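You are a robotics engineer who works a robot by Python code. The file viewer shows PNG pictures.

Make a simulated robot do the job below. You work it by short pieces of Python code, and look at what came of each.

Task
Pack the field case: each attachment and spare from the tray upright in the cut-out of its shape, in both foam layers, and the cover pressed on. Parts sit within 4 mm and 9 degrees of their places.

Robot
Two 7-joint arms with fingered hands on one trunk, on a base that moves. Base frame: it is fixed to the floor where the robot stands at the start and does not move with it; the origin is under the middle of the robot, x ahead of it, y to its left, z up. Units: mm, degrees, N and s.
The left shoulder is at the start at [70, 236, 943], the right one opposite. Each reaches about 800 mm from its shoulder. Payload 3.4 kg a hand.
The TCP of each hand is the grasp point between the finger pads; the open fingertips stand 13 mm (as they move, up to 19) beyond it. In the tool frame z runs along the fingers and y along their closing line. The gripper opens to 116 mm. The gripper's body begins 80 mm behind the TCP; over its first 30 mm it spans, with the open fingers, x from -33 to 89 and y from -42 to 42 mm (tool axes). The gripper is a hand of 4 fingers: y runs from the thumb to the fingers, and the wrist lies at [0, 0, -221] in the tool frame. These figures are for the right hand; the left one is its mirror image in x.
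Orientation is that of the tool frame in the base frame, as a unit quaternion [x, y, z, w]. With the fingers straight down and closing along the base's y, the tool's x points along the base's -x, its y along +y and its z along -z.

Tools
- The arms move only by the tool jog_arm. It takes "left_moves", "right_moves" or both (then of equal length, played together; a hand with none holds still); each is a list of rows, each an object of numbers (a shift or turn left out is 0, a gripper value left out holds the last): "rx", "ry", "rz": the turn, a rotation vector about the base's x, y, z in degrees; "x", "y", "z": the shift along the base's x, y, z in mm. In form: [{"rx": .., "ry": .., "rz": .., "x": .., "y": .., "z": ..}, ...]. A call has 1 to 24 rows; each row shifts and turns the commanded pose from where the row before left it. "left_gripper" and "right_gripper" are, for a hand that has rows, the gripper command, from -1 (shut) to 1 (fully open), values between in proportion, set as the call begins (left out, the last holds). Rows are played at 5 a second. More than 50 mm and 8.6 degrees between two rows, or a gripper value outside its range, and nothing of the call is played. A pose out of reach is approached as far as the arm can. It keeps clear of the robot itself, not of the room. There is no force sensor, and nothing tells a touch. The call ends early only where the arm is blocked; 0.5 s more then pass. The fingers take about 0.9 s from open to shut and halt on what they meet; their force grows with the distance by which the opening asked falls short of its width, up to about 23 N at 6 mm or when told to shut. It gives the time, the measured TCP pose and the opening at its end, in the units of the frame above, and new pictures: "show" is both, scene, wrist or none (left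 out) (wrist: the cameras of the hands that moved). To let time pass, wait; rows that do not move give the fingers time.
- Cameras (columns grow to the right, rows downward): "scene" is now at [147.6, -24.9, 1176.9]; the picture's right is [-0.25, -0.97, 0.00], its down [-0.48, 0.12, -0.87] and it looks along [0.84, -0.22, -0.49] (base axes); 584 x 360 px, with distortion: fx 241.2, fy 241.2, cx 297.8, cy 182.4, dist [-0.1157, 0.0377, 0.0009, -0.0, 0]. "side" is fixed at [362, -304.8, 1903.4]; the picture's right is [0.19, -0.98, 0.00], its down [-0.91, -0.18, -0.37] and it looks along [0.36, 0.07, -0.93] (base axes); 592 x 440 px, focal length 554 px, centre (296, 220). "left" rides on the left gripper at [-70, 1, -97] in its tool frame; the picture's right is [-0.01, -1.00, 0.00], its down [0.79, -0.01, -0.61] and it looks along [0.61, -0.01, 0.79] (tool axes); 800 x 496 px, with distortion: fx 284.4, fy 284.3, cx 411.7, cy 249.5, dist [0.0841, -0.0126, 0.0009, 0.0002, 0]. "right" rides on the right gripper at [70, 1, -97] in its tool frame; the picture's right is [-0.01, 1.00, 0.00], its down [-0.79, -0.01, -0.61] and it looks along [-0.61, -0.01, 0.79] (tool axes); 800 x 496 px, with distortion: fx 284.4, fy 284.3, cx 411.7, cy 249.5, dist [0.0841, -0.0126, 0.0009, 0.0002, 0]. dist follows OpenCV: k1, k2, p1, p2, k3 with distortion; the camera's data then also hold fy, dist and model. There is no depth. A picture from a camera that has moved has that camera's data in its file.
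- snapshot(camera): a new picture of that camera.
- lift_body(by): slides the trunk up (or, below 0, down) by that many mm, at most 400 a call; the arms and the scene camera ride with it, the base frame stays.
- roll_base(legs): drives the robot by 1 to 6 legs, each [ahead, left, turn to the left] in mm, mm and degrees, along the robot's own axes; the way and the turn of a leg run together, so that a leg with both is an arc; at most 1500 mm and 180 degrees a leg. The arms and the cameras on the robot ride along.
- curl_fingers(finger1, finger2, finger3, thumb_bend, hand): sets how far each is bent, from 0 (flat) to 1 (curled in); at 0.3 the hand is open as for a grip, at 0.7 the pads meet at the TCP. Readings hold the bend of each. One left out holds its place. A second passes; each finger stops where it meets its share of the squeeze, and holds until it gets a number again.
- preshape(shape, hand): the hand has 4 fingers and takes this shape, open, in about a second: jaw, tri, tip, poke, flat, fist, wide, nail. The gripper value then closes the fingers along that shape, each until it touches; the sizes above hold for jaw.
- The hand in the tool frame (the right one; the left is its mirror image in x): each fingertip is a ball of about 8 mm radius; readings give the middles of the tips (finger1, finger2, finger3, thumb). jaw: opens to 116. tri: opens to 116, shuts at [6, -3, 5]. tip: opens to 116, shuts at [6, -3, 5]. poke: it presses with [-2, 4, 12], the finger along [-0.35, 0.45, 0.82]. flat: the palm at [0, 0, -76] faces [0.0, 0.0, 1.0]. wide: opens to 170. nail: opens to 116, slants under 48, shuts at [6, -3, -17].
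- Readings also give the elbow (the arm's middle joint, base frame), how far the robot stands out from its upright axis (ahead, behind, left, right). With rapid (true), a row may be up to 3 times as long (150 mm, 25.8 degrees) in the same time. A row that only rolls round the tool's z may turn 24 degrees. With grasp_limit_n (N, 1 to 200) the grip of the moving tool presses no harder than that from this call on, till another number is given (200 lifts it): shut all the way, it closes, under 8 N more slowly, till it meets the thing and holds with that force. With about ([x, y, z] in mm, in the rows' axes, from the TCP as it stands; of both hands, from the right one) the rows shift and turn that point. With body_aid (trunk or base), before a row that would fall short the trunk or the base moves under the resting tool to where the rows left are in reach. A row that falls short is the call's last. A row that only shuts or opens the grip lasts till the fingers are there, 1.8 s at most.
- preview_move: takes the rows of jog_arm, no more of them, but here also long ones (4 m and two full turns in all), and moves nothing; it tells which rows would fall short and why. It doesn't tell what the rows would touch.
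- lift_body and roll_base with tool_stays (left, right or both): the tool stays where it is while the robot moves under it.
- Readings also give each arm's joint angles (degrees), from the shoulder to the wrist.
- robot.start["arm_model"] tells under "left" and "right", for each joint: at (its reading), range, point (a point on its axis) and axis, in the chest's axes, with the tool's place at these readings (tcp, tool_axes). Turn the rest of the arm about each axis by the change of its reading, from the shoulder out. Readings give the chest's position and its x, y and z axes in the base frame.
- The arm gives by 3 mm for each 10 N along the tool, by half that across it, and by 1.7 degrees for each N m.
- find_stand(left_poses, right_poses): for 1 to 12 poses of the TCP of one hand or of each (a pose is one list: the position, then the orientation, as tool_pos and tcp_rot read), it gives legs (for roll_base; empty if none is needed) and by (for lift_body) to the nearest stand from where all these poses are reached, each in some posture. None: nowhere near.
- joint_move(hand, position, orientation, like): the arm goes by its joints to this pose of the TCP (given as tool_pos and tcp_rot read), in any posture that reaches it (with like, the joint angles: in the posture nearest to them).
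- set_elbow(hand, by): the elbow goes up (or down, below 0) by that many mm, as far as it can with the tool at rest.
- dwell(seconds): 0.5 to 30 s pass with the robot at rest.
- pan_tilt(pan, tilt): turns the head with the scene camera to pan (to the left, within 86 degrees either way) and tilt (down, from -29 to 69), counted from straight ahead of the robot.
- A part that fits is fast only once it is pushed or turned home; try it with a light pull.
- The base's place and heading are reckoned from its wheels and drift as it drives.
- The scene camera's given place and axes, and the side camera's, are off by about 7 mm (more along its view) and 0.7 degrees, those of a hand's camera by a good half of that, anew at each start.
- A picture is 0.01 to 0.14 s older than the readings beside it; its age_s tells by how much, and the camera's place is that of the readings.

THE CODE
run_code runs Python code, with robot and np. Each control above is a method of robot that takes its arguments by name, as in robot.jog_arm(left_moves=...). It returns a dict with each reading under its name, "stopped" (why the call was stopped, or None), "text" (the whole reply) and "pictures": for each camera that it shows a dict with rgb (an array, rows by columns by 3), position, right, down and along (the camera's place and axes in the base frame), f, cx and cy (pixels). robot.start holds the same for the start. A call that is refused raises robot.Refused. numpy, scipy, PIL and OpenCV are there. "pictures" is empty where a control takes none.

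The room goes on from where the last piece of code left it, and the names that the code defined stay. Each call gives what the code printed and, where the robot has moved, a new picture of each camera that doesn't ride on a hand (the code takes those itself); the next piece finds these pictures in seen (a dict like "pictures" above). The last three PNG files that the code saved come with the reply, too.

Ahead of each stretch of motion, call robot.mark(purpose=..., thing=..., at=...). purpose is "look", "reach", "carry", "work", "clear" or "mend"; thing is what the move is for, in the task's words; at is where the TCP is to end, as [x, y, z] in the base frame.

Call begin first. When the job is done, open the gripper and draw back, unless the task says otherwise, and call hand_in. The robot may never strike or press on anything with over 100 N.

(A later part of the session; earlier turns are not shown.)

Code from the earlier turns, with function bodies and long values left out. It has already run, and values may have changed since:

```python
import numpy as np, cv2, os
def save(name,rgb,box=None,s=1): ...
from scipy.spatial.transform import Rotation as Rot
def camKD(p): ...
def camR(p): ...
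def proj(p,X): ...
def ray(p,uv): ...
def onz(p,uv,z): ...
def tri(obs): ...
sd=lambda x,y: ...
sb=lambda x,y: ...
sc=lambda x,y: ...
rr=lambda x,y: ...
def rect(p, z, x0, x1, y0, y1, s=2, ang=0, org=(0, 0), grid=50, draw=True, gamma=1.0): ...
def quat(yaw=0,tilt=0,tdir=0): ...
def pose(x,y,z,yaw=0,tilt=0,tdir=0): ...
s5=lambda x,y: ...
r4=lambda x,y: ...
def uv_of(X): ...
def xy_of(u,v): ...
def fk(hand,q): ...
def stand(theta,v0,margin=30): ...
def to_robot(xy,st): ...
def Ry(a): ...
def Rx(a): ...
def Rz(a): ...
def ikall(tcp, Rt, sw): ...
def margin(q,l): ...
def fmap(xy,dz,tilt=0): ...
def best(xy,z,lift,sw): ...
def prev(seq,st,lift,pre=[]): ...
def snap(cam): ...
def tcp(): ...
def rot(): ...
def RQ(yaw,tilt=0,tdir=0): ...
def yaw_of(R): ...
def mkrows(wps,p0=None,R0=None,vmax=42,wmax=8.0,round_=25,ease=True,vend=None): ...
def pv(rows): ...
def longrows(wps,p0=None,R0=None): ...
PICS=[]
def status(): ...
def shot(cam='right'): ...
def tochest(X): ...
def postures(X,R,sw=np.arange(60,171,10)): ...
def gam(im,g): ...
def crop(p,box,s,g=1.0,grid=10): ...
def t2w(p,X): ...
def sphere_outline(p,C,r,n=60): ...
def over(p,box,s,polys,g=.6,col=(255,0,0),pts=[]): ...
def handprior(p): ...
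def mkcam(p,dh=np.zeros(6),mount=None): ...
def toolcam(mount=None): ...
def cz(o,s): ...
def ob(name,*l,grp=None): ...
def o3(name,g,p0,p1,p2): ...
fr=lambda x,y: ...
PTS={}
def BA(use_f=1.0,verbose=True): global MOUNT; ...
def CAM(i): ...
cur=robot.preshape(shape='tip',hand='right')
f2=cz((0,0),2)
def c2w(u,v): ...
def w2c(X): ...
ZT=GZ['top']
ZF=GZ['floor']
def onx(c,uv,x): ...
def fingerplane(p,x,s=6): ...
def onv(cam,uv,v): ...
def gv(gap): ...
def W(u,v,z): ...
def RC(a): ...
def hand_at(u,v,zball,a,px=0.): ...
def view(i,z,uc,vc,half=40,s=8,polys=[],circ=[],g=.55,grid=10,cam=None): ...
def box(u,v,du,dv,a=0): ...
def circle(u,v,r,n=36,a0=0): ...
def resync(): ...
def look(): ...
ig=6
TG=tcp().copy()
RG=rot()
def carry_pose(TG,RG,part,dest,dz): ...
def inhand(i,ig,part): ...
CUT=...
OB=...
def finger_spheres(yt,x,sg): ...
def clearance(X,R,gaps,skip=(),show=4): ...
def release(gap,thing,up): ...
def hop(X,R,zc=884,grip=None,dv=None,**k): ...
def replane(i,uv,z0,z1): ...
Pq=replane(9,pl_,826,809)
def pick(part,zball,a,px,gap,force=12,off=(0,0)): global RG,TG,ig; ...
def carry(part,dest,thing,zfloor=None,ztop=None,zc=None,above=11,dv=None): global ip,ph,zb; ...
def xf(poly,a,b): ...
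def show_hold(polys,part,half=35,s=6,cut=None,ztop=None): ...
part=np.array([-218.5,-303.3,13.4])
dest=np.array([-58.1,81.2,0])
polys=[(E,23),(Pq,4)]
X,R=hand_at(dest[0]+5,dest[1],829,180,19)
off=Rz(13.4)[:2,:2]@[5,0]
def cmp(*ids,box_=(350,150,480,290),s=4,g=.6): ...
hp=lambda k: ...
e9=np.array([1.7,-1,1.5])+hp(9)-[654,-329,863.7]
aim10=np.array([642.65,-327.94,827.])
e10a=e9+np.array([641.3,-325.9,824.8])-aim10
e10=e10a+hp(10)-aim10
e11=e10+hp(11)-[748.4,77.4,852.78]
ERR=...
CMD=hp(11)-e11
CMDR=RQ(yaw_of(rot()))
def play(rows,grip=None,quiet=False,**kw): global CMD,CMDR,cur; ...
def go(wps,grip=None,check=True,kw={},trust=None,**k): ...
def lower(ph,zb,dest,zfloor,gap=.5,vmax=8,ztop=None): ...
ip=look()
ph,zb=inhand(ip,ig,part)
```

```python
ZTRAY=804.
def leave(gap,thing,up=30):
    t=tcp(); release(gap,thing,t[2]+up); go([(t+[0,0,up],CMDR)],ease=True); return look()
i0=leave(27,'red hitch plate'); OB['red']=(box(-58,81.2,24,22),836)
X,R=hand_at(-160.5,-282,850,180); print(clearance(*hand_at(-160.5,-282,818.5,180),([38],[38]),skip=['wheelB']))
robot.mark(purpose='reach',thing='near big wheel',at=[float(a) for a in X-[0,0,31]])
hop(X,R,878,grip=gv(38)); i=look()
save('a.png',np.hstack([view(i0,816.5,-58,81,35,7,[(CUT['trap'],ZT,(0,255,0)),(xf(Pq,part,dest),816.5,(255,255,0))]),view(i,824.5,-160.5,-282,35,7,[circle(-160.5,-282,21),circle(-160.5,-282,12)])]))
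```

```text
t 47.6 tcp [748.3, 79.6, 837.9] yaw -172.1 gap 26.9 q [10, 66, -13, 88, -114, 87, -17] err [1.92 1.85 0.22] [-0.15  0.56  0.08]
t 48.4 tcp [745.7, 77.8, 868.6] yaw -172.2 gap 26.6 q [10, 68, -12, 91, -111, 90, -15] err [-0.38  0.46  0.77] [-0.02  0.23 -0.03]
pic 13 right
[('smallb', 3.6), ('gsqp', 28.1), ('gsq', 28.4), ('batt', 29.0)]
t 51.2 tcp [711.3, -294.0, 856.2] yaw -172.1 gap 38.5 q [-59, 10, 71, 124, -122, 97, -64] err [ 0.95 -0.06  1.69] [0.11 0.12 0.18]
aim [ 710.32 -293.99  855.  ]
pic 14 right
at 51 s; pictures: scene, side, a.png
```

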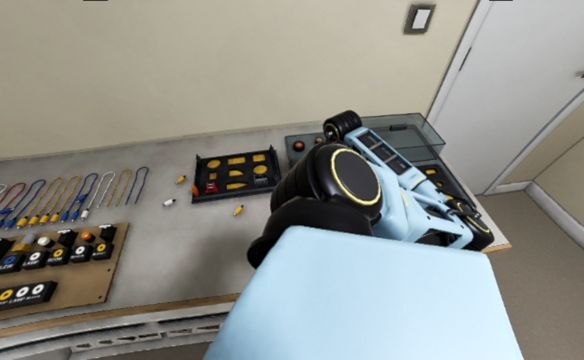

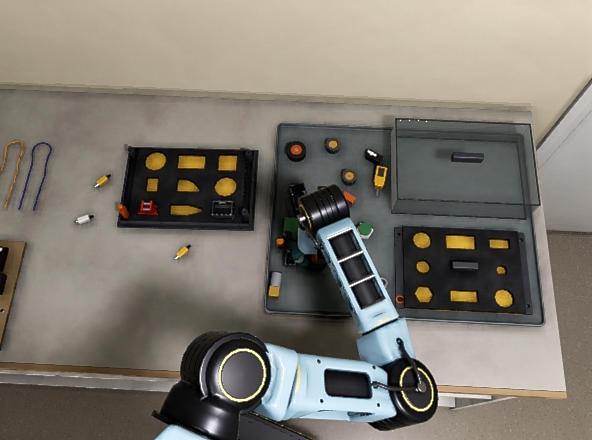

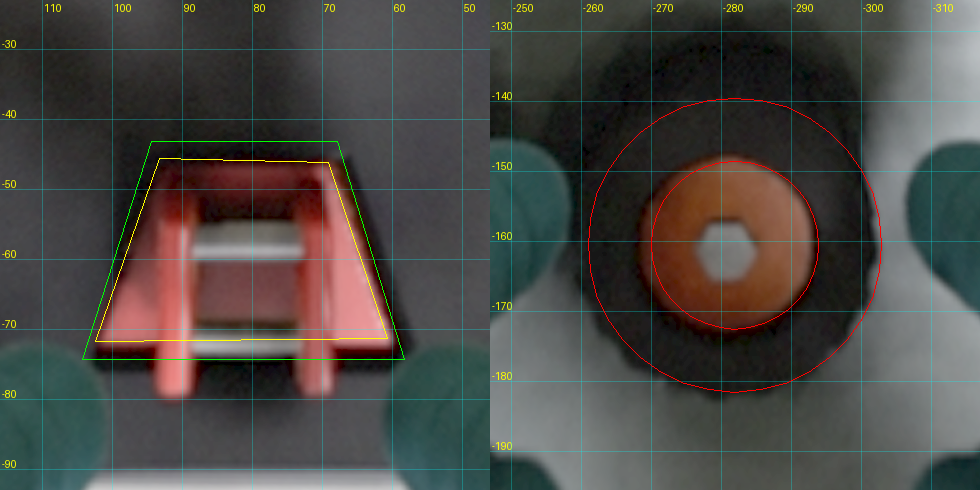

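```python
def pick(part,zball,a,px,gap,force=18,off=(0,0),tol=2.6):
    global ig,TG,RG
    X,R=hand_at(part[0]+off[0],part[1]+off[1],zball,a,px); t=tcp()
    go([(np.r_[X[:2],max(X[2]+(t[2]-X[2])*.55,min(t[2],X[2]+22))],R),(X,R)],grip=gv(gap),vmax=18,round_=5); print('aim',X)
    e=X-tcp()
    if np.linalg.norm(e[:2])>tol or abs(e[2])>tol: go([(X,R)],vmax=18,trust=.6)
    play([dict(x=0.)],grip=-1,grasp_limit_n=force); print(cur['right_fingertips'])
    ig=look(); TG=tcp().copy(); RG=rot()
part=np.array([-160.6,-280.9,0]); dest=np.array([-.5,-79,0]); polys=[(circle(*part[:2],12),20.5),(circle(*part[:2],21),20)]
print(clearance(*hand_at(dest[0],dest[1],826.5,180),([36],[36])))
pick(part,819,180,0,35); del OB['wheelB']
carry(part,dest,'big wheel to the middle right round cut-out')
show_hold(polys,part)
```

```text
[('wideb', 16.1), ('postNR', 34.3), ('postFR', 35.2), ('pinNR', 37.5)]
t 52.2 tcp [710.0, -292.3, 822.6] yaw -172.2 gap 35.1 q [-54, 7, 68, 121, -129, 95, -68] err [ 0.23  0.47 -0.61] [0.21 0.24 0.07]
aim [ 710.07 -292.91  824.  ]
t 53.4 tcp [709.9, -292.5, 822.6] yaw -172.2 gap 26.7 q [-54, 7, 68, 121, -129, 95, -68] err [ 0.13  0.27 -0.61] [0.1  0.24 0.07]
[[18.9, 18.9, 4.0], [-18.5, 18.9, 4.0], [-18.8, -19.4, 4.2], [19.4, -19.5, 2.8]]
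pic 15 right
t 55.9 tcp [840.0, -71.3, 848.9] yaw -172.3 gap 26.6 q [-31, 58, 38, 87, -117, 91, -42] err [-1.07  0.33  0.91] [-0.14  0.34 -0.15]
aim [841.04 -71.65 848.43]
pic 16 right
part now [ -1.59 -79.57  -0.08] 829.7994034140073
at 56 s; pictures: scene, side, a.png
```

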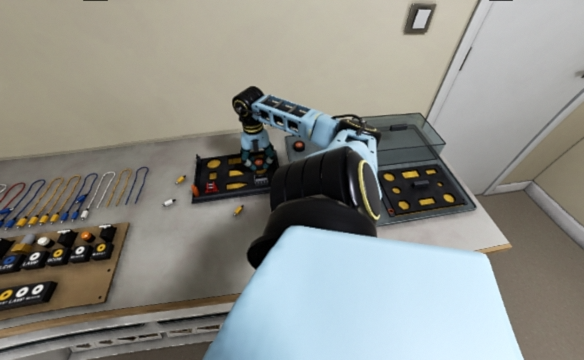

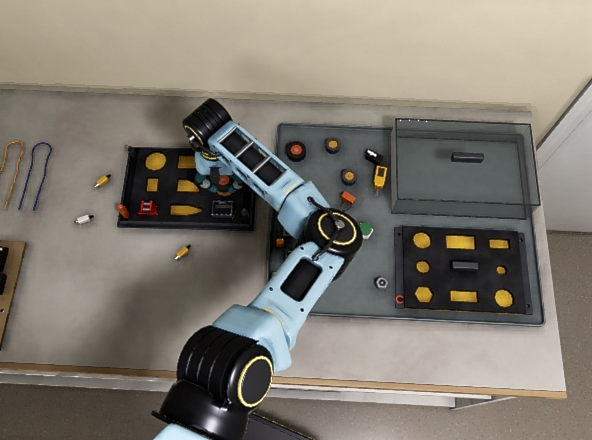

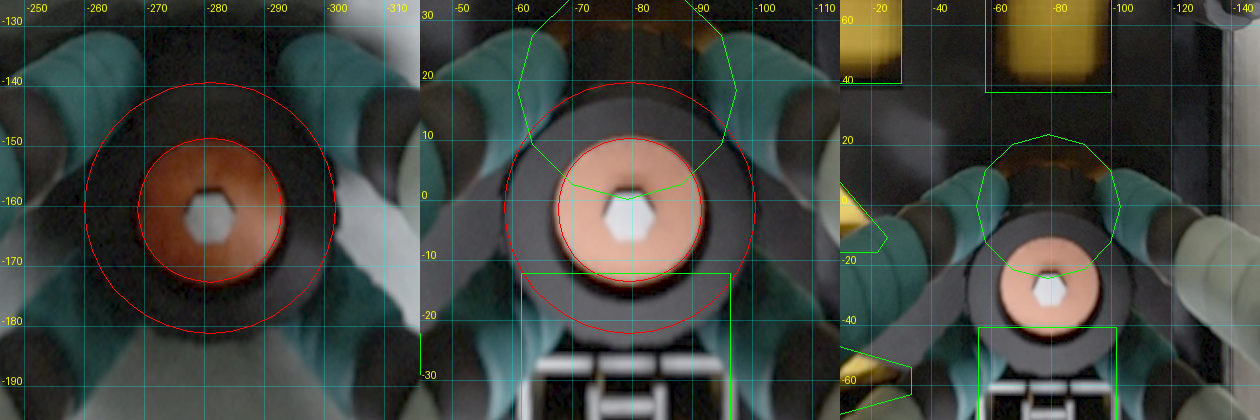

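```python
def seat(ph_,dest,zfloor=None,gap=.5,ztop=None):
    global ip,ph,zb
    zfloor=zfloor or ZF
    aim=lower(np.array(ph_),zb,np.array(dest),zfloor,gap=gap,ztop=ztop)
    ip=look(); e=tcp()-aim; print('seat err',e)
    if e[2]>3.0: raise RuntimeError('stands high')
seat([-1.7,-79.4,0],dest)
i0=leave(36,'big wheel'); OB['wheelB']=(circle(-.5,-79,21),835)
part=np.array([-161.2,-226.5,0]); dest2=np.array([-.3,81.2,0])
print(clearance(*hand_at(part[0],part[1],820.5,270,19),([40,32],[40,20,0]),skip=['smallb']),clearance(*hand_at(-.3,81.2,828.5,270,19),([39,32],[39,20,0])))
X,R=hand_at(part[0],part[1],852,270,19); print(postures(X,R,np.array([115.])))
robot.mark(purpose='reach',thing='narrow bucket',at=[float(a) for a in X-[0,0,31]])
hop(X,R,878,grip=gv(40)); i=look()
save('a.png',np.hstack([view(i0,832.5,-.5,-79,35,7,[(CUT['cMR'],ZT,(0,255,0)),circle(-.5,-79,12)]),view(i,827,part[0],part[1],35,7,[box(*part[:2],32,21)])]))
```

```text
t 57.3 tcp [840.8, -70.9, 833.3] yaw -172.2 gap 26.5 q [-30, 58, 35, 85, -117, 88, -42] err [-1.23  0.32  2.44] [ 0.33  0.25 -0.03]
aim [841.22 -71.72 831.68]
pic 17 right
seat err [-0.46  0.47  2.13]
t 58.7 tcp [840.3, -70.8, 833.1] yaw -172.2 gap 35.4 q [-30, 58, 34, 85, -117, 88, -42] err [-1.73  0.42  2.24] [-0.02  0.34 -0.03]
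t 59.6 tcp [840.7, -70.5, 862.8] yaw -172.2 gap 35.4 q [-32, 59, 40, 88, -116, 93, -42] err [-0.85  1.05  0.13] [ 0.09  0.35 -0.03]
pic 18 right
[('beacon', 6.4), ('motor', 8.2), ('gsq', 14.4), ('batt', 19.3)] [('red', 5.2), ('pinNL', 38.6), ('postNL', 38.9), ('postFL', 39.2)]
[[ 115.    -58.67   13.05   66.56  127.21 -123.21   96.87 -146.18]]
t 62.9 tcp [705.5, -256.0, 857.2] yaw -82.3 gap 41.1 q [-59, 14, 66, 127, -123, 97, -146] err [0.58 2.2  0.46] [-0.26  0.23 -0.03]
aim [ 704.72 -257.91  857.  ]
pic 19 right
at 63 s; pictures: scene, side, a.png
```

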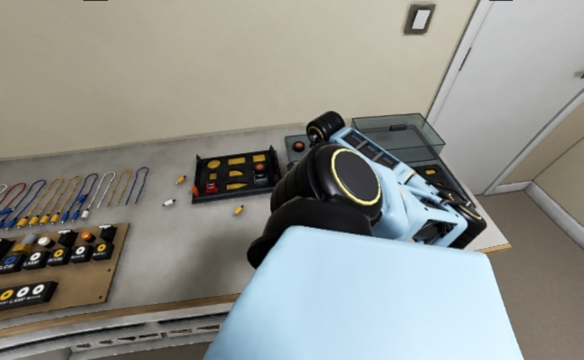

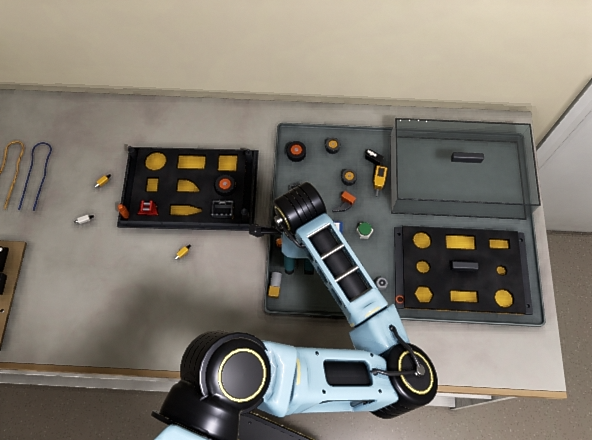

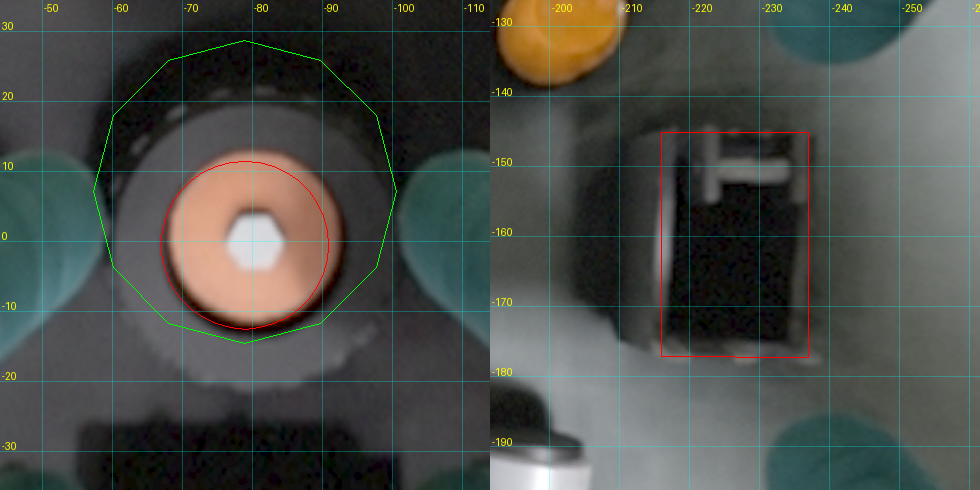

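```python
part=np.array([-161.1,-225.9,-1.]); dest=np.array([-.3,81.2,0]); polys=[(box(*part[:2],32,21,part[2]),23)]
pick(part,820.5,269,19,40,force=20); del OB['smallb']
carry(part,dest,'narrow bucket to the small rectangular cut-out')
show_hold(polys,part); save('b.png',cmp(ig,ip))
```

```text
t 63.9 tcp [704.6, -256.4, 825.0] yaw -83.4 gap 41.1 q [-58, 13, 62, 124, -127, 93, -146] err [ 0.46  1.53 -0.1 ] [-0.51  0.46 -0.08]
aim [ 704.41 -257.35  825.5 ]
t 65.1 tcp [704.6, -256.5, 825.2] yaw -83.5 gap 26.0 q [-58, 13, 62, 124, -127, 93, -146] err [0.46 1.43 0.1 ] [-0.42  0.22 -0.24]
[[19.4, 23.8, 3.7], [-19.2, 12.7, 3.8], [-19.3, -14.5, 4.1], [19.2, -23.9, 3.8]]
pic 20 right
t 68.4 tcp [823.9, 69.5, 849.1] yaw -82.8 gap 0.1 q [19, 63, -13, 71, -116, 89, -122] err [ 0.75  1.07 -0.84] [-0.5   0.13 -0.31]
aim [823.19  68.81 850.13]
pic 21 right
part now [ 0.29 80.68 -0.26] 828.2063635556722
at 68 s; pictures: scene, side, a.png, b.png
```

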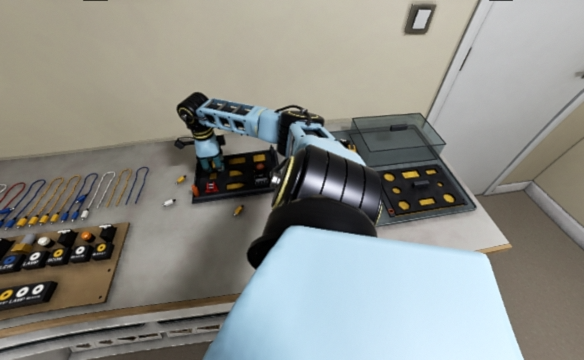

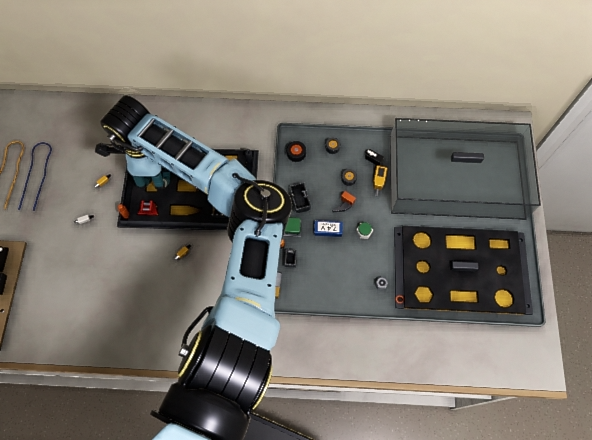

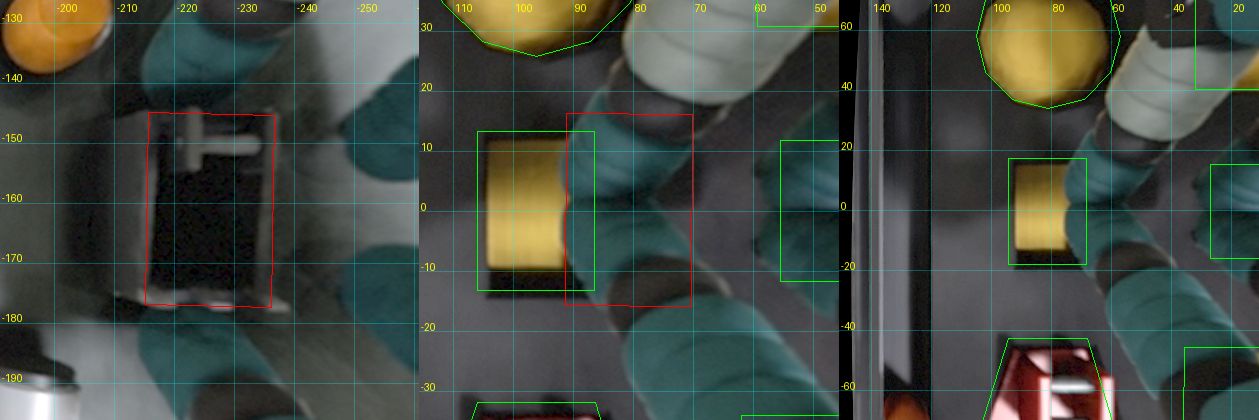

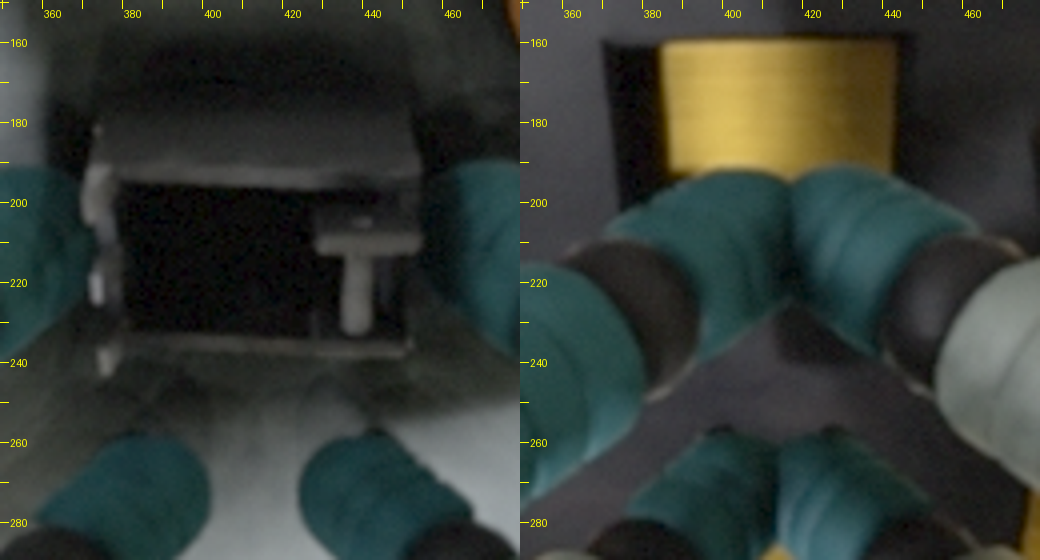

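```python
def shut(force):
    play([dict(x=0.)],grip=-1,grasp_limit_n=force,quiet=True); a=np.array(cur['right_fingertips']); print(cur['clock'],cur['right_finger_gap'],a[:,1])
    for k in range(4):
        play([dict(x=0.)]*1,quiet=True); b=np.array(cur['right_fingertips']); print(cur['clock'],cur['right_finger_gap'],b[:,1])
        if np.abs(b-a).max()<.35: break
        a=b
def pick(part,zball,a,px,gap,force=18,off=(0,0),tol=2.6):
    global ig,TG,RG
    X,R=hand_at(part[0]+off[0],part[1]+off[1],zball,a,px); t=tcp()
    go([(np.r_[X[:2],max(X[2]+(t[2]-X[2])*.55,min(t[2],X[2]+22))],R),(X,R)],grip=gv(gap),vmax=18,round_=5); print('aim',X)
    e=X-tcp()
    if np.linalg.norm(e[:2])>tol or abs(e[2])>tol: go([(X,R)],vmax=18,trust=.6)
    shut(force)
    ig=look(); TG=tcp().copy(); RG=rot()
OB['smallb']=(box(-161,-226.5,32,21),830)
X,R=hand_at(part[0],part[1],852,269,19)
robot.mark(purpose='mend',thing='narrow bucket, left behind on the tray',at=[float(a) for a in X-[0,0,31]])
hop(X,R,878,grip=gv(40)); i=look()
save('a.png',view(i,827,part[0],part[1],35,7,[box(*part[:2],32,21,part[2])]))
```

```text
t 71.1 tcp [703.7, -257.2, 855.5] yaw -83.5 gap 38.5 q [-57, 13, 67, 127, -124, 98, -146] err [-0.54  0.59 -1.32] [-0.09  0.08 -0.24]
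aim [ 704.41 -257.35  857.  ]
pic 22 right
at 71 s; pictures: scene, side, a.png
```

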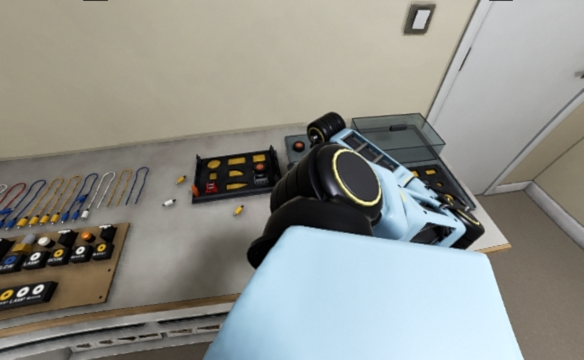

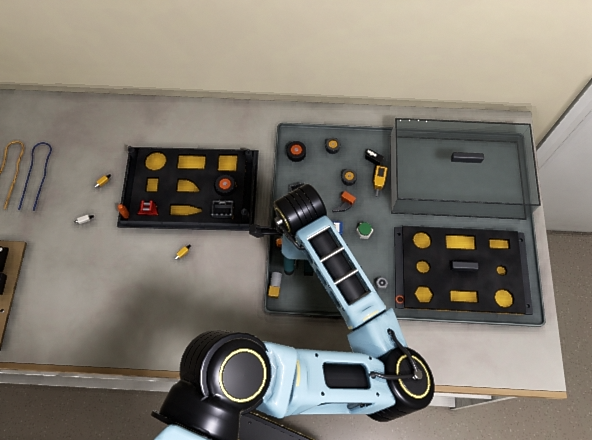

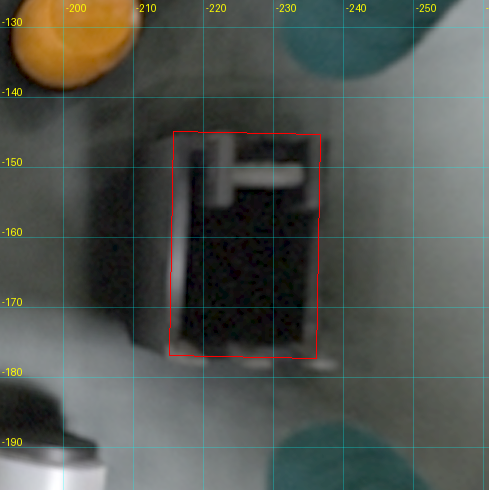

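```python
part=np.array([-161.3,-226.1,-2.]); polys=[(box(*part[:2],32,21,part[2]),23)]
pick(part,820,268,19,40,force=20); print(cur['right_bend'])
save('b.png',cmp(20,ig))
```

```text
t 72.1 tcp [703.4, -258.1, 825.5] yaw -84.1 gap 38.5 q [-57, 12, 62, 124, -128, 93, -146] err [-0.6  -0.19 -0.05] [-0.17  0.15  0.19]
aim [ 703.9  -257.61  825.  ]
73.3 21.1 [ 22.5  10.4 -10.1 -23.6]
74.1 18.7 [ 21.    5.3  -5.  -21. ]
74.4 18.7 [ 21.    5.3  -5.  -21. ]
pic 23 right
[0.61, 0.72, 0.72, 0.6]
at 74 s; pictures: scene, side, b.png
```

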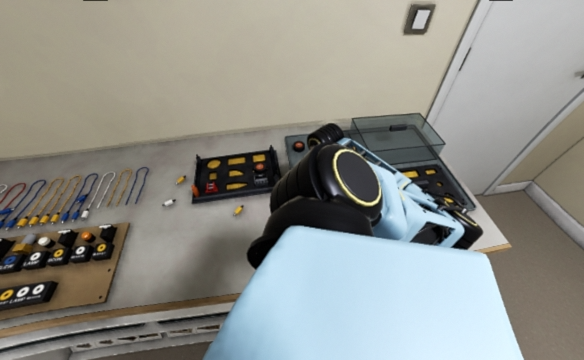

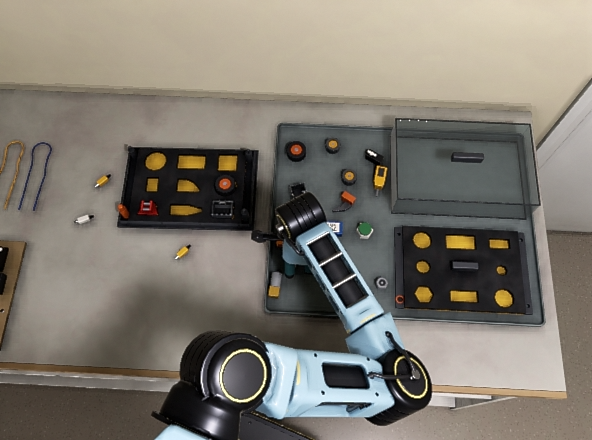

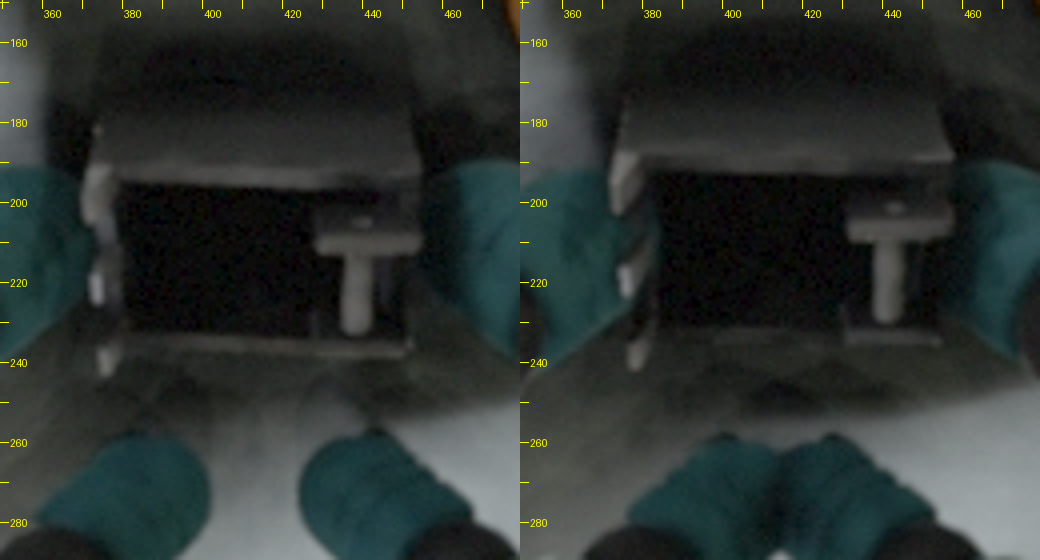

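```python
del OB['smallb']
carry(part,dest,'narrow bucket to the small rectangular cut-out')
show_hold(polys,part); save('b.png',cmp(ig,ip))
```

```text
t 77.4 tcp [820.5, 68.3, 852.6] yaw -82.1 gap 18.7 q [18, 63, -12, 72, -116, 90, -122] err [-1.94  2.26  1.48] [-0.35  0.3   0.01]
aim [822.5   66.65 851.13]
pic 24 right
part now [-1.2  82.02 -0.01] 830.2799994014476
at 77 s; pictures: scene, side, a.png, b.png
```

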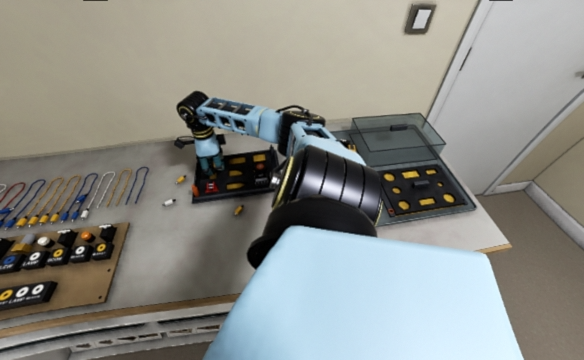

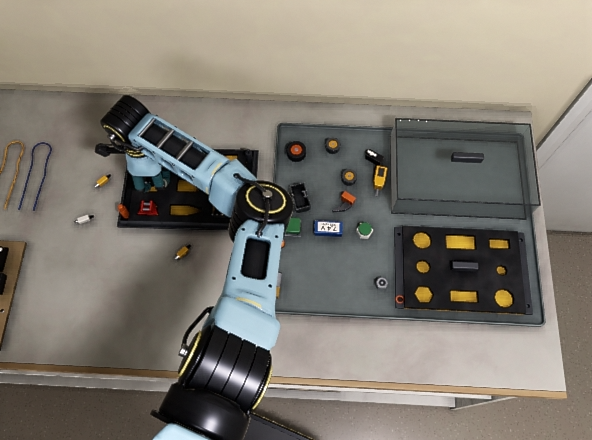

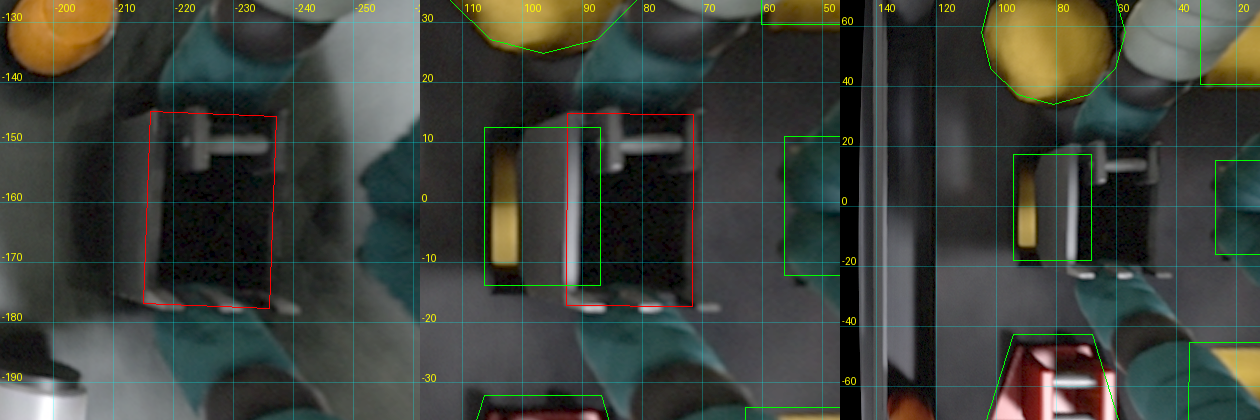

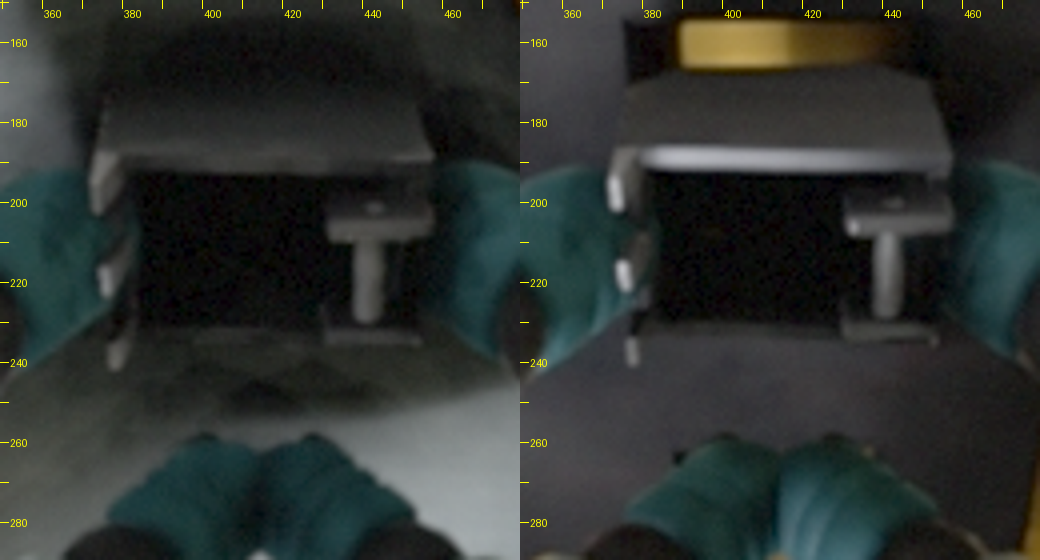

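```python
seat([-1.2,82.3,0],dest)
i0=leave(39,'narrow bucket'); OB['smallb']=(box(-.3,81.2,32,21),838)
blk=w2c(np.array([PTS[k] for k in ('or1','or2','or3','or4')])); tipb=w2c(PTS['hooktip'])
e1=(blk[2]+blk[3]-blk[0]-blk[1]); ah=np.degrees(np.arctan2(e1[1],e1[0])); part=np.r_[blk.mean(0),ah]; print(blk,tipb,part)
OB['hook']=(blk,828.3)
off=Rz(ah)[:2,:2]@[-2,0]
print(clearance(*hand_at(part[0]+off[0],part[1]+off[1],821,ah,19),([22,14],[22,10,0]),skip=['hook']),clearance(*hand_at(1.7,17.9,829,180,19),([22,14],[22,0])))
X,R=hand_at(part[0]+off[0],part[1]+off[1],852,ah,19)
robot.mark(purpose='reach',thing='ripper hook',at=[float(a) for a in X-[0,0,31]])
hop(X,R,878,grip=gv(22),dv=[0,0,ah-270]); i=look()
save('a.png',np.hstack([view(i0,835,-.3,81.2,35,7,[(CUT['small'],ZT,(0,255,0)),box(-.3,81.2,32,21)]),view(i,828.3,part[0],part[1],35,7,[blk])]))
save('b.png',gam(PICS[i]['rgb'],.7),None,2)
```

```text
t 78.5 tcp [824.5, 67.4, 833.6] yaw -82.1 gap 18.7 q [18, 62, -12, 70, -117, 88, -123] err [1.19 2.21 0.05] [-0.35  0.3   0.01]
aim [822.56  66.42 834.42]
pic 25 right
seat err [ 1.5   0.05 -0.73]
t 79.9 tcp [824.5, 67.3, 833.5] yaw -82.1 gap 40.9 q [18, 62, -13, 70, -117, 88, -123] err [ 1.19  2.11 -0.05] [-0.26  0.23  0.01]
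t 80.8 tcp [826.4, 68.0, 860.4] yaw -82.1 gap 39.4 q [19, 64, -12, 72, -116, 91, -122] err [ 2.84  2.9  -3.15] [-0.26  0.23  0.01]
pic 26 right
[[ -25.36 -361.03]
 [ -36.46 -352.94]
 [ -20.43 -330.16]
 [  -9.17 -338.63]] [ -48.75 -312.58] [ -22.86 -345.69   54.5 ]
[('swB', -0.5), ('batt', 23.8), ('probe', 29.9), ('longb', 33.3)] [('smallb', 16.0), ('red', 18.5), ('wheelB', 37.3), ('wideb', 37.5)]
Traceback (most recent call last):
  File "code50", line 11, in <module>
    hop(X,R,878,grip=gv(22),dv=[0,0,ah-270]); i=look()
    ~~~^^^^^^^^^^^^^^^^^^^^^^^^^^^^^^^^^^^^^
  File "code37", line 33, in hop
    go([(np.r_[t[:2],max(zc,t[2]+1)],rot()),(np.r_[X[:2],zc],R,dv),(X,R)],grip=grip,round_=20,**k); print('aim',X)
    ~~^^^^^^^^^^^^^^^^^^^^^^^^^^^^^^^^^^^^^^^^^^^^^^^^^^^^^^^^^^^^^^^^^^^^^^^^^^^^^^^^^^^^^^^^^^^^
  File "code42", line 25, in go
    if 'every row' not in t: raise RuntimeError(t)
                             ^^^^^^^^^^^^^^^^^^^^^
RuntimeError: right hand would fall short: row 2, 3 (row 2: joint 7 at its end (1 is at the shoulder); short by 265.0 mm and 97.0 degrees; another posture of the arm reaches the last pose; with body_aid the robot looks for a place from which the rows are in reach)
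at 81 s; pictures: scene, side
```

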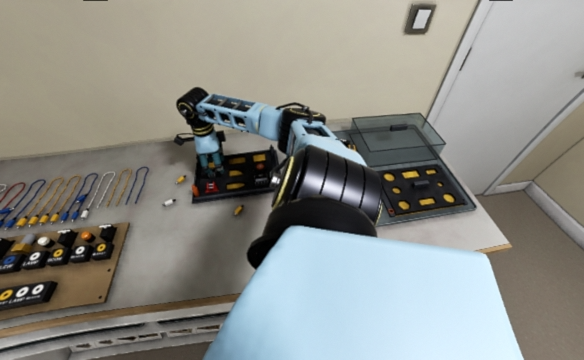

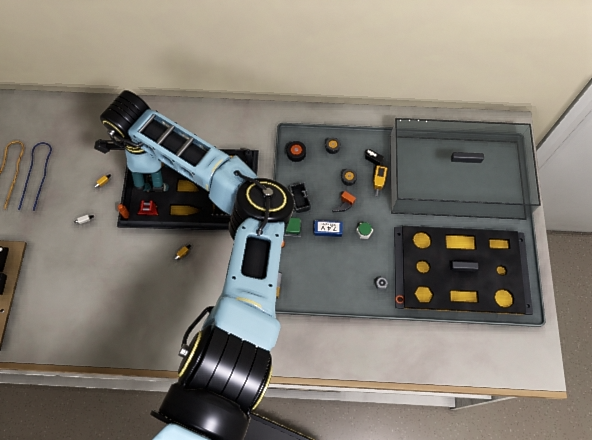

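```python
def longrows(wps,p0=None,R0=None):
    pa=tcp() if p0 is None else p0; Ra=rot() if R0 is None else R0; rows=[]
    for w in wps:
        pb=np.asarray(w[0],float);Rb=w[1] if w[1] is not None else Ra
        d=pb-pa; v=np.degrees((Rb*Ra.inv()).as_rotvec())
        if len(w)>2 and w[2] is not None: v=np.array(w[2],float)
        for _ in range(2): rows.append(dict(x=float(d[0]/2),y=float(d[1]/2),z=float(d[2]/2),rx=float(v[0]/2),ry=float(v[1]/2),rz=float(v[2]/2)))
        pa,Ra=pb,Rb
    return rows
off=Rz(ah+90)[:2,:2]@[1.5,0]
print(clearance(*hand_at(part[0]+off[0],part[1]+off[1],821,ah+90,19),([36,28],[36,18,0]),skip=['hook']),clearance(*hand_at(-.3,16.4,829,270,19),([35,28],[35,0])))
X,R=hand_at(part[0]+off[0],part[1]+off[1],852,ah+90,19)
robot.mark(purpose='reach',thing='ripper hook',at=[float(a) for a in X-[0,0,31]])
hop(X,R,880,grip=gv(36)); i=look()
save('a.png',np.hstack([view(i0,835,-.3,81.2,35,7,[(CUT['small'],ZT,(0,255,0)),box(-.3,81.2,32,21)]),view(i,828.3,part[0],part[1],35,7,[blk])]))
save('b.png',gam(PICS[i]['rgb'],.7),None,2)
```

```text
[('batt', 4.8), ('hex', 14.2), ('swB', 20.9), ('longb', 30.7)] [('wheelB', 29.0), ('wideb', 30.1), ('smallb', 46.6), ('red', 47.1)]
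t 85.1 tcp [838.2, -331.6, 856.8] yaw 152.3 gap 35.1 q [-45, 29, 78, 90, -129, 101, -46] err [ 1.21 -1.43 -0.07] [-0.17  0.28  0.11]
aim [ 837.14 -329.04  857.  ]
pic 27 right
at 85 s; pictures: scene, side, a.png, b.png
```

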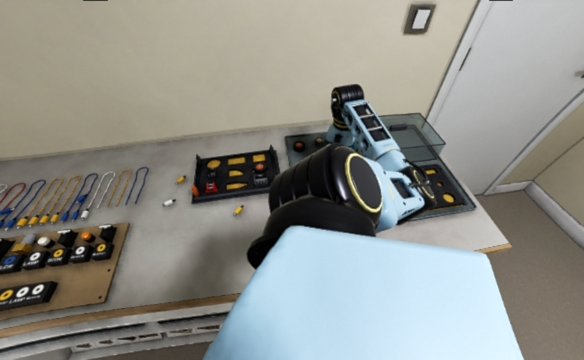

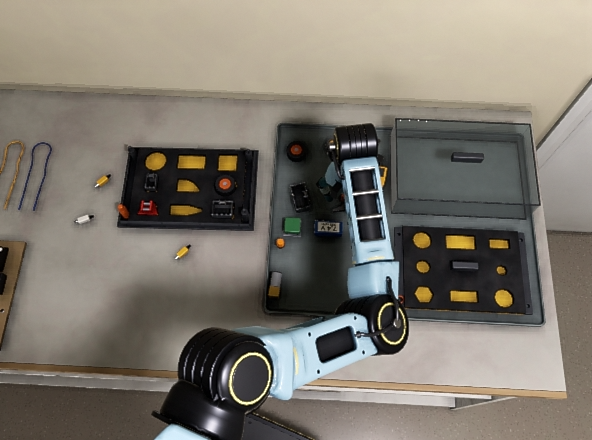

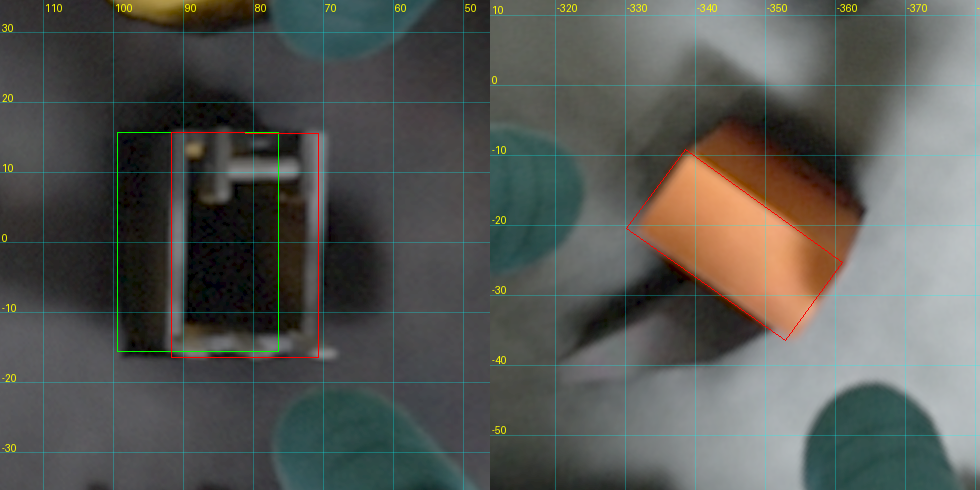

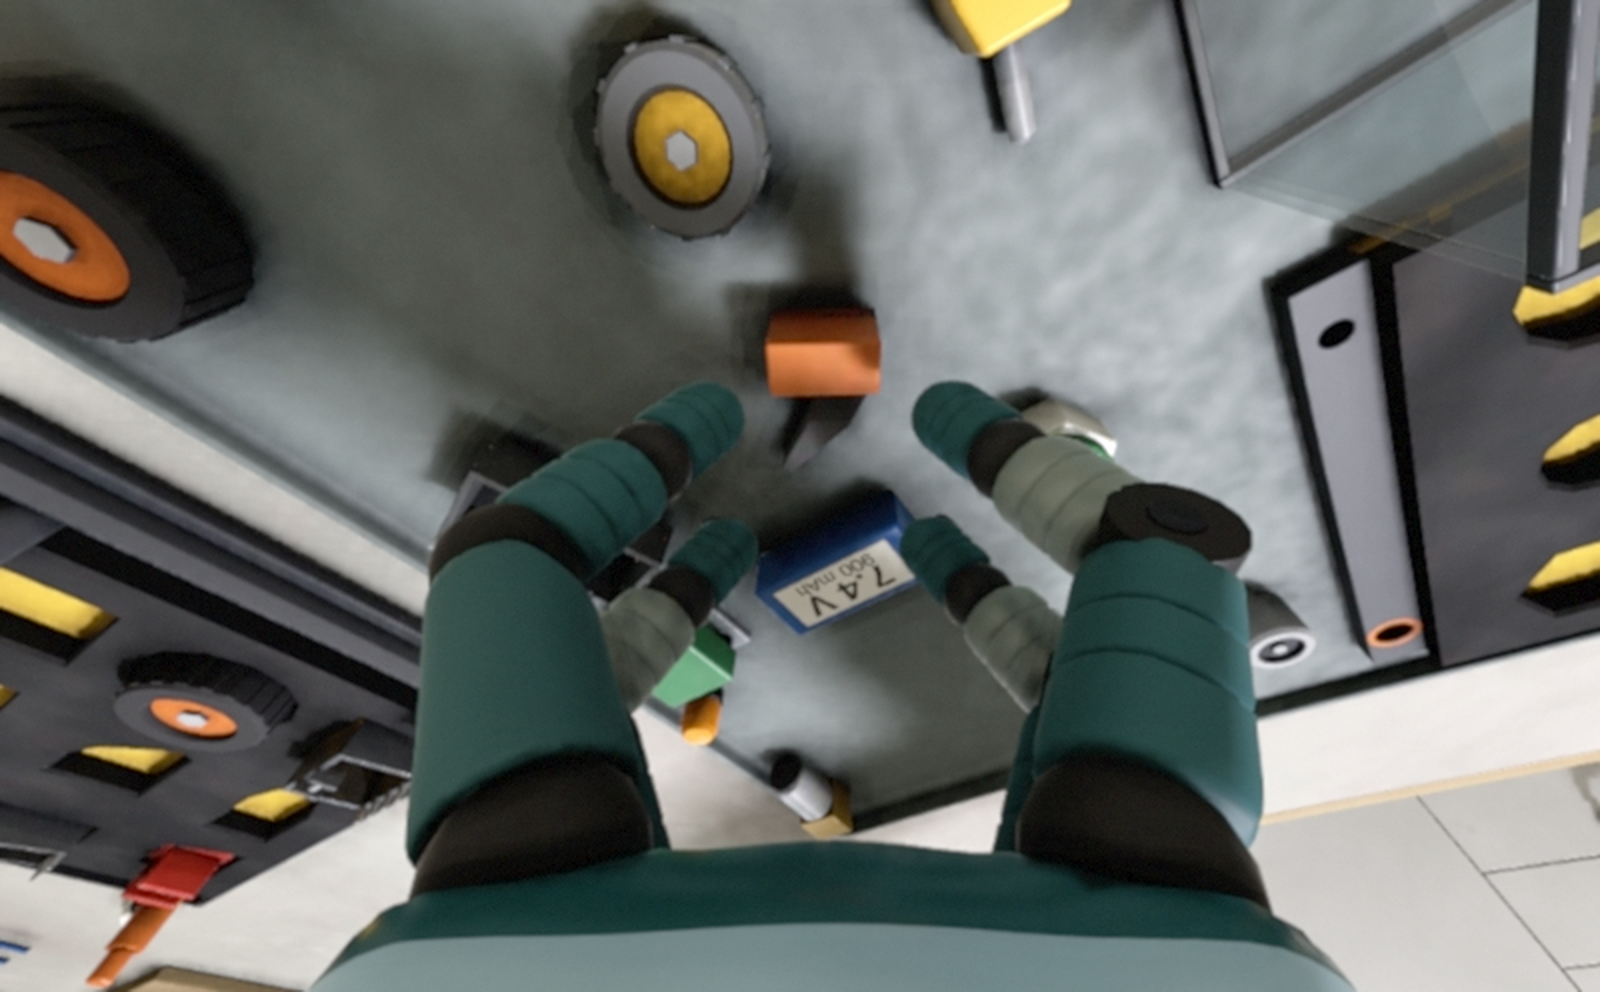

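```python
print('cover bottom corner',w2c(onz(CAM(27),np.array([f2(1222,186),f2(1174,0)]),805)))
part=np.array([-22.8,-346.2,ah]); dest=np.array([-.3,17.8,180]); polys=[(xf(blk,np.r_[blk.mean(0),ah],part),24.3),(np.array([blk[1],tipb,tipb+[2,0]]),5.4)]
pick(part,821,ah+90,19,35,force=20,off=off); del OB['hook']
carry(part,dest,'ripper hook to the curved cut-out')
show_hold(polys,part,half=45,s=4.7); save('b.png',cmp(ig,ip))
```

```text
cover bottom corner [[ -50.25 -441.12]
 [ -10.42 -440.61]]
t 86.1 tcp [838.5, -330.8, 825.2] yaw 152.3 gap 35.1 q [-44, 28, 74, 87, -130, 97, -46] err [ 1.82 -1.25 -0.66] [-0.17  0.28  0.11]
aim [ 837.26 -329.54  826.  ]
87.3 19.9 [ 21.6  11.  -14.5 -21.4]
88.1 14.4 [ 22.1   6.   -7.1 -19.3]
88.6 14.8 [ 20.9   3.   -6.3 -16.7]
88.9 14.8 [ 20.9   3.   -6.3 -16.7]
pic 28 right
t 94.1 tcp [835.6, 5.8, 851.8] yaw -81.8 gap 14.6 q [-13, 79, 2, 80, -99, 77, -122] err [3.66 1.01 0.54] [-0.25  0.06  0.27]
aim [832.19   5.6  851.28]
pic 29 right
part now [  2.88  17.05 180.26] 830.6029723388867
at 94 s; pictures: scene, side, a.png, b.png
```

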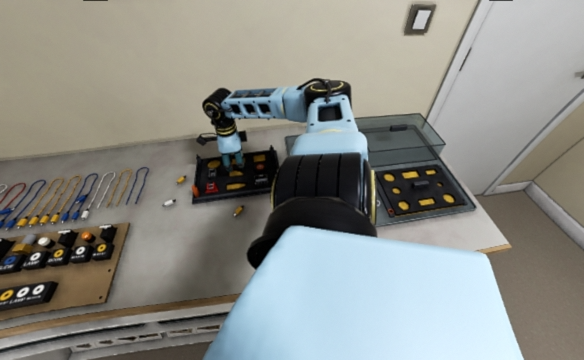

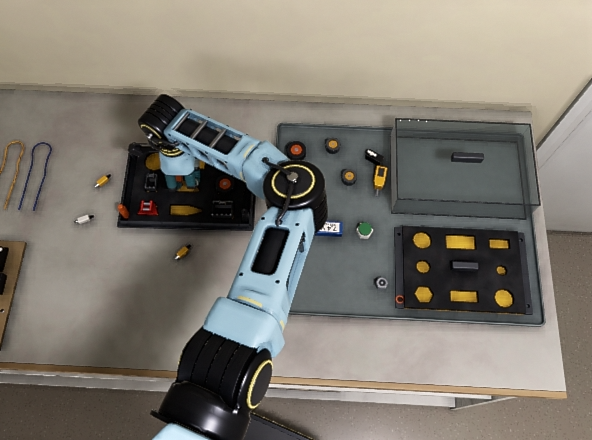

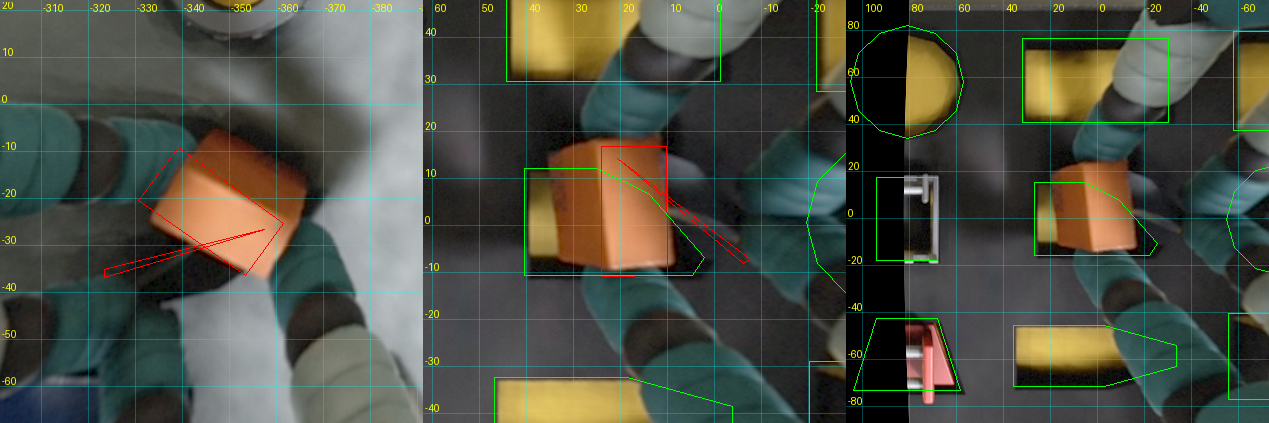

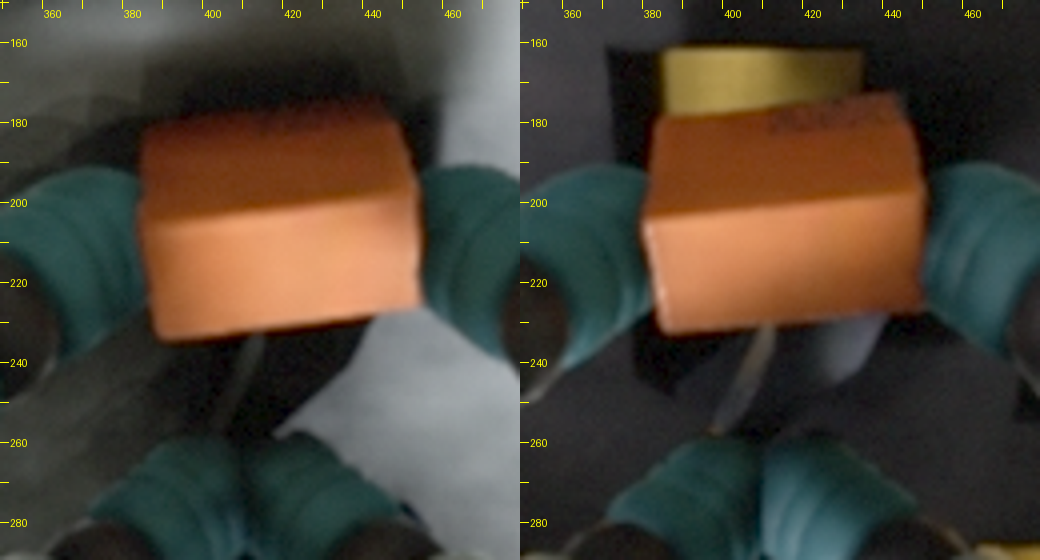

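```python
def rebase(ph_):
    """the part is seen at ph_ in the last picture: make that the reference"""
    global ig,part,polys,ZREF,ph
    polys=[(xf(q,part,np.array(ph_,float)),h) for q,h in polys]; part=np.array(ph_,float); ig=ip; ZREF=zb; ph=part.copy()
def inhand(i,ig,part):
    a,b=CAM(ig),CAM(i); X=b['tcp']+(b['rot']*a['rot'].inv()).apply(W(part[0],part[1],ZREF)-a['tcp'])
    return np.r_[w2c(X),part[2]+(yaw_of(b['rot'])-yaw_of(a['rot'])+180)%360-180],X[2]
def show_hold(polys,part,half=35,s=6,cut=None,ztop=None):
    h0=polys[0][1]; ztop=ztop or ZT
    A=view(ig,ZREF+h0,part[0],part[1],half,s,[(q,ZREF+h,(255,0,0)) for q,h in polys])
    B=view(ip,zb+h0,ph[0],ph[1],half,s,[(xf(q,part,ph),zb+h,(255,0,0)) for q,h in polys]+[(q,ztop,(0,255,0)) for q in (cut or CUT).values()])
    C_=view(ip,ztop,ph[0],ph[1],half*2,s/2,[(q,ztop,(0,255,0)) for q in (cut or CUT).values()],grid=20)
    save('a.png',np.hstack([A,B,C_]))
_pick=pick
def pick(*a,**k):
    global ZREF
    _pick(*a,**k); ZREF=ZTRAY
def hover(dest,ztop=None,above=3):
    global ip,ph,zb
    ztop=ztop or ZT
    d=c2w(*dest[:2])-c2w(*ph[:2]); D=Rot.from_euler('z',dest[2]-ph[2],degrees=True)
    t=tcp(); pw=W(ph[0],ph[1],t[2]); X=pw+np.r_[d,ztop+above-zb]+D.apply(t-pw)
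    go([(X,RQ(yaw_of(CMDR)+dest[2]-ph[2]))],vmax=8); ip=look(); ph,zb=inhand(ip,ig,part); print('part now',ph,zb)
rebase([5.1,16.4,184.2]); hover(dest); show_hold(polys,part,half=40,s=5.5)
```

```text
t 95.0 tcp [827.1, 3.7, 841.8] yaw -86.2 gap 14.6 q [-15, 78, 3, 81, -100, 76, -116] err [ 1.42 -1.65 -0.45] [-0.09  0.24  0.09]
pic 30 right
part now [ -1.81  15.93 179.83] 819.9587771707473
at 95 s; pictures: scene, side, a.png
```

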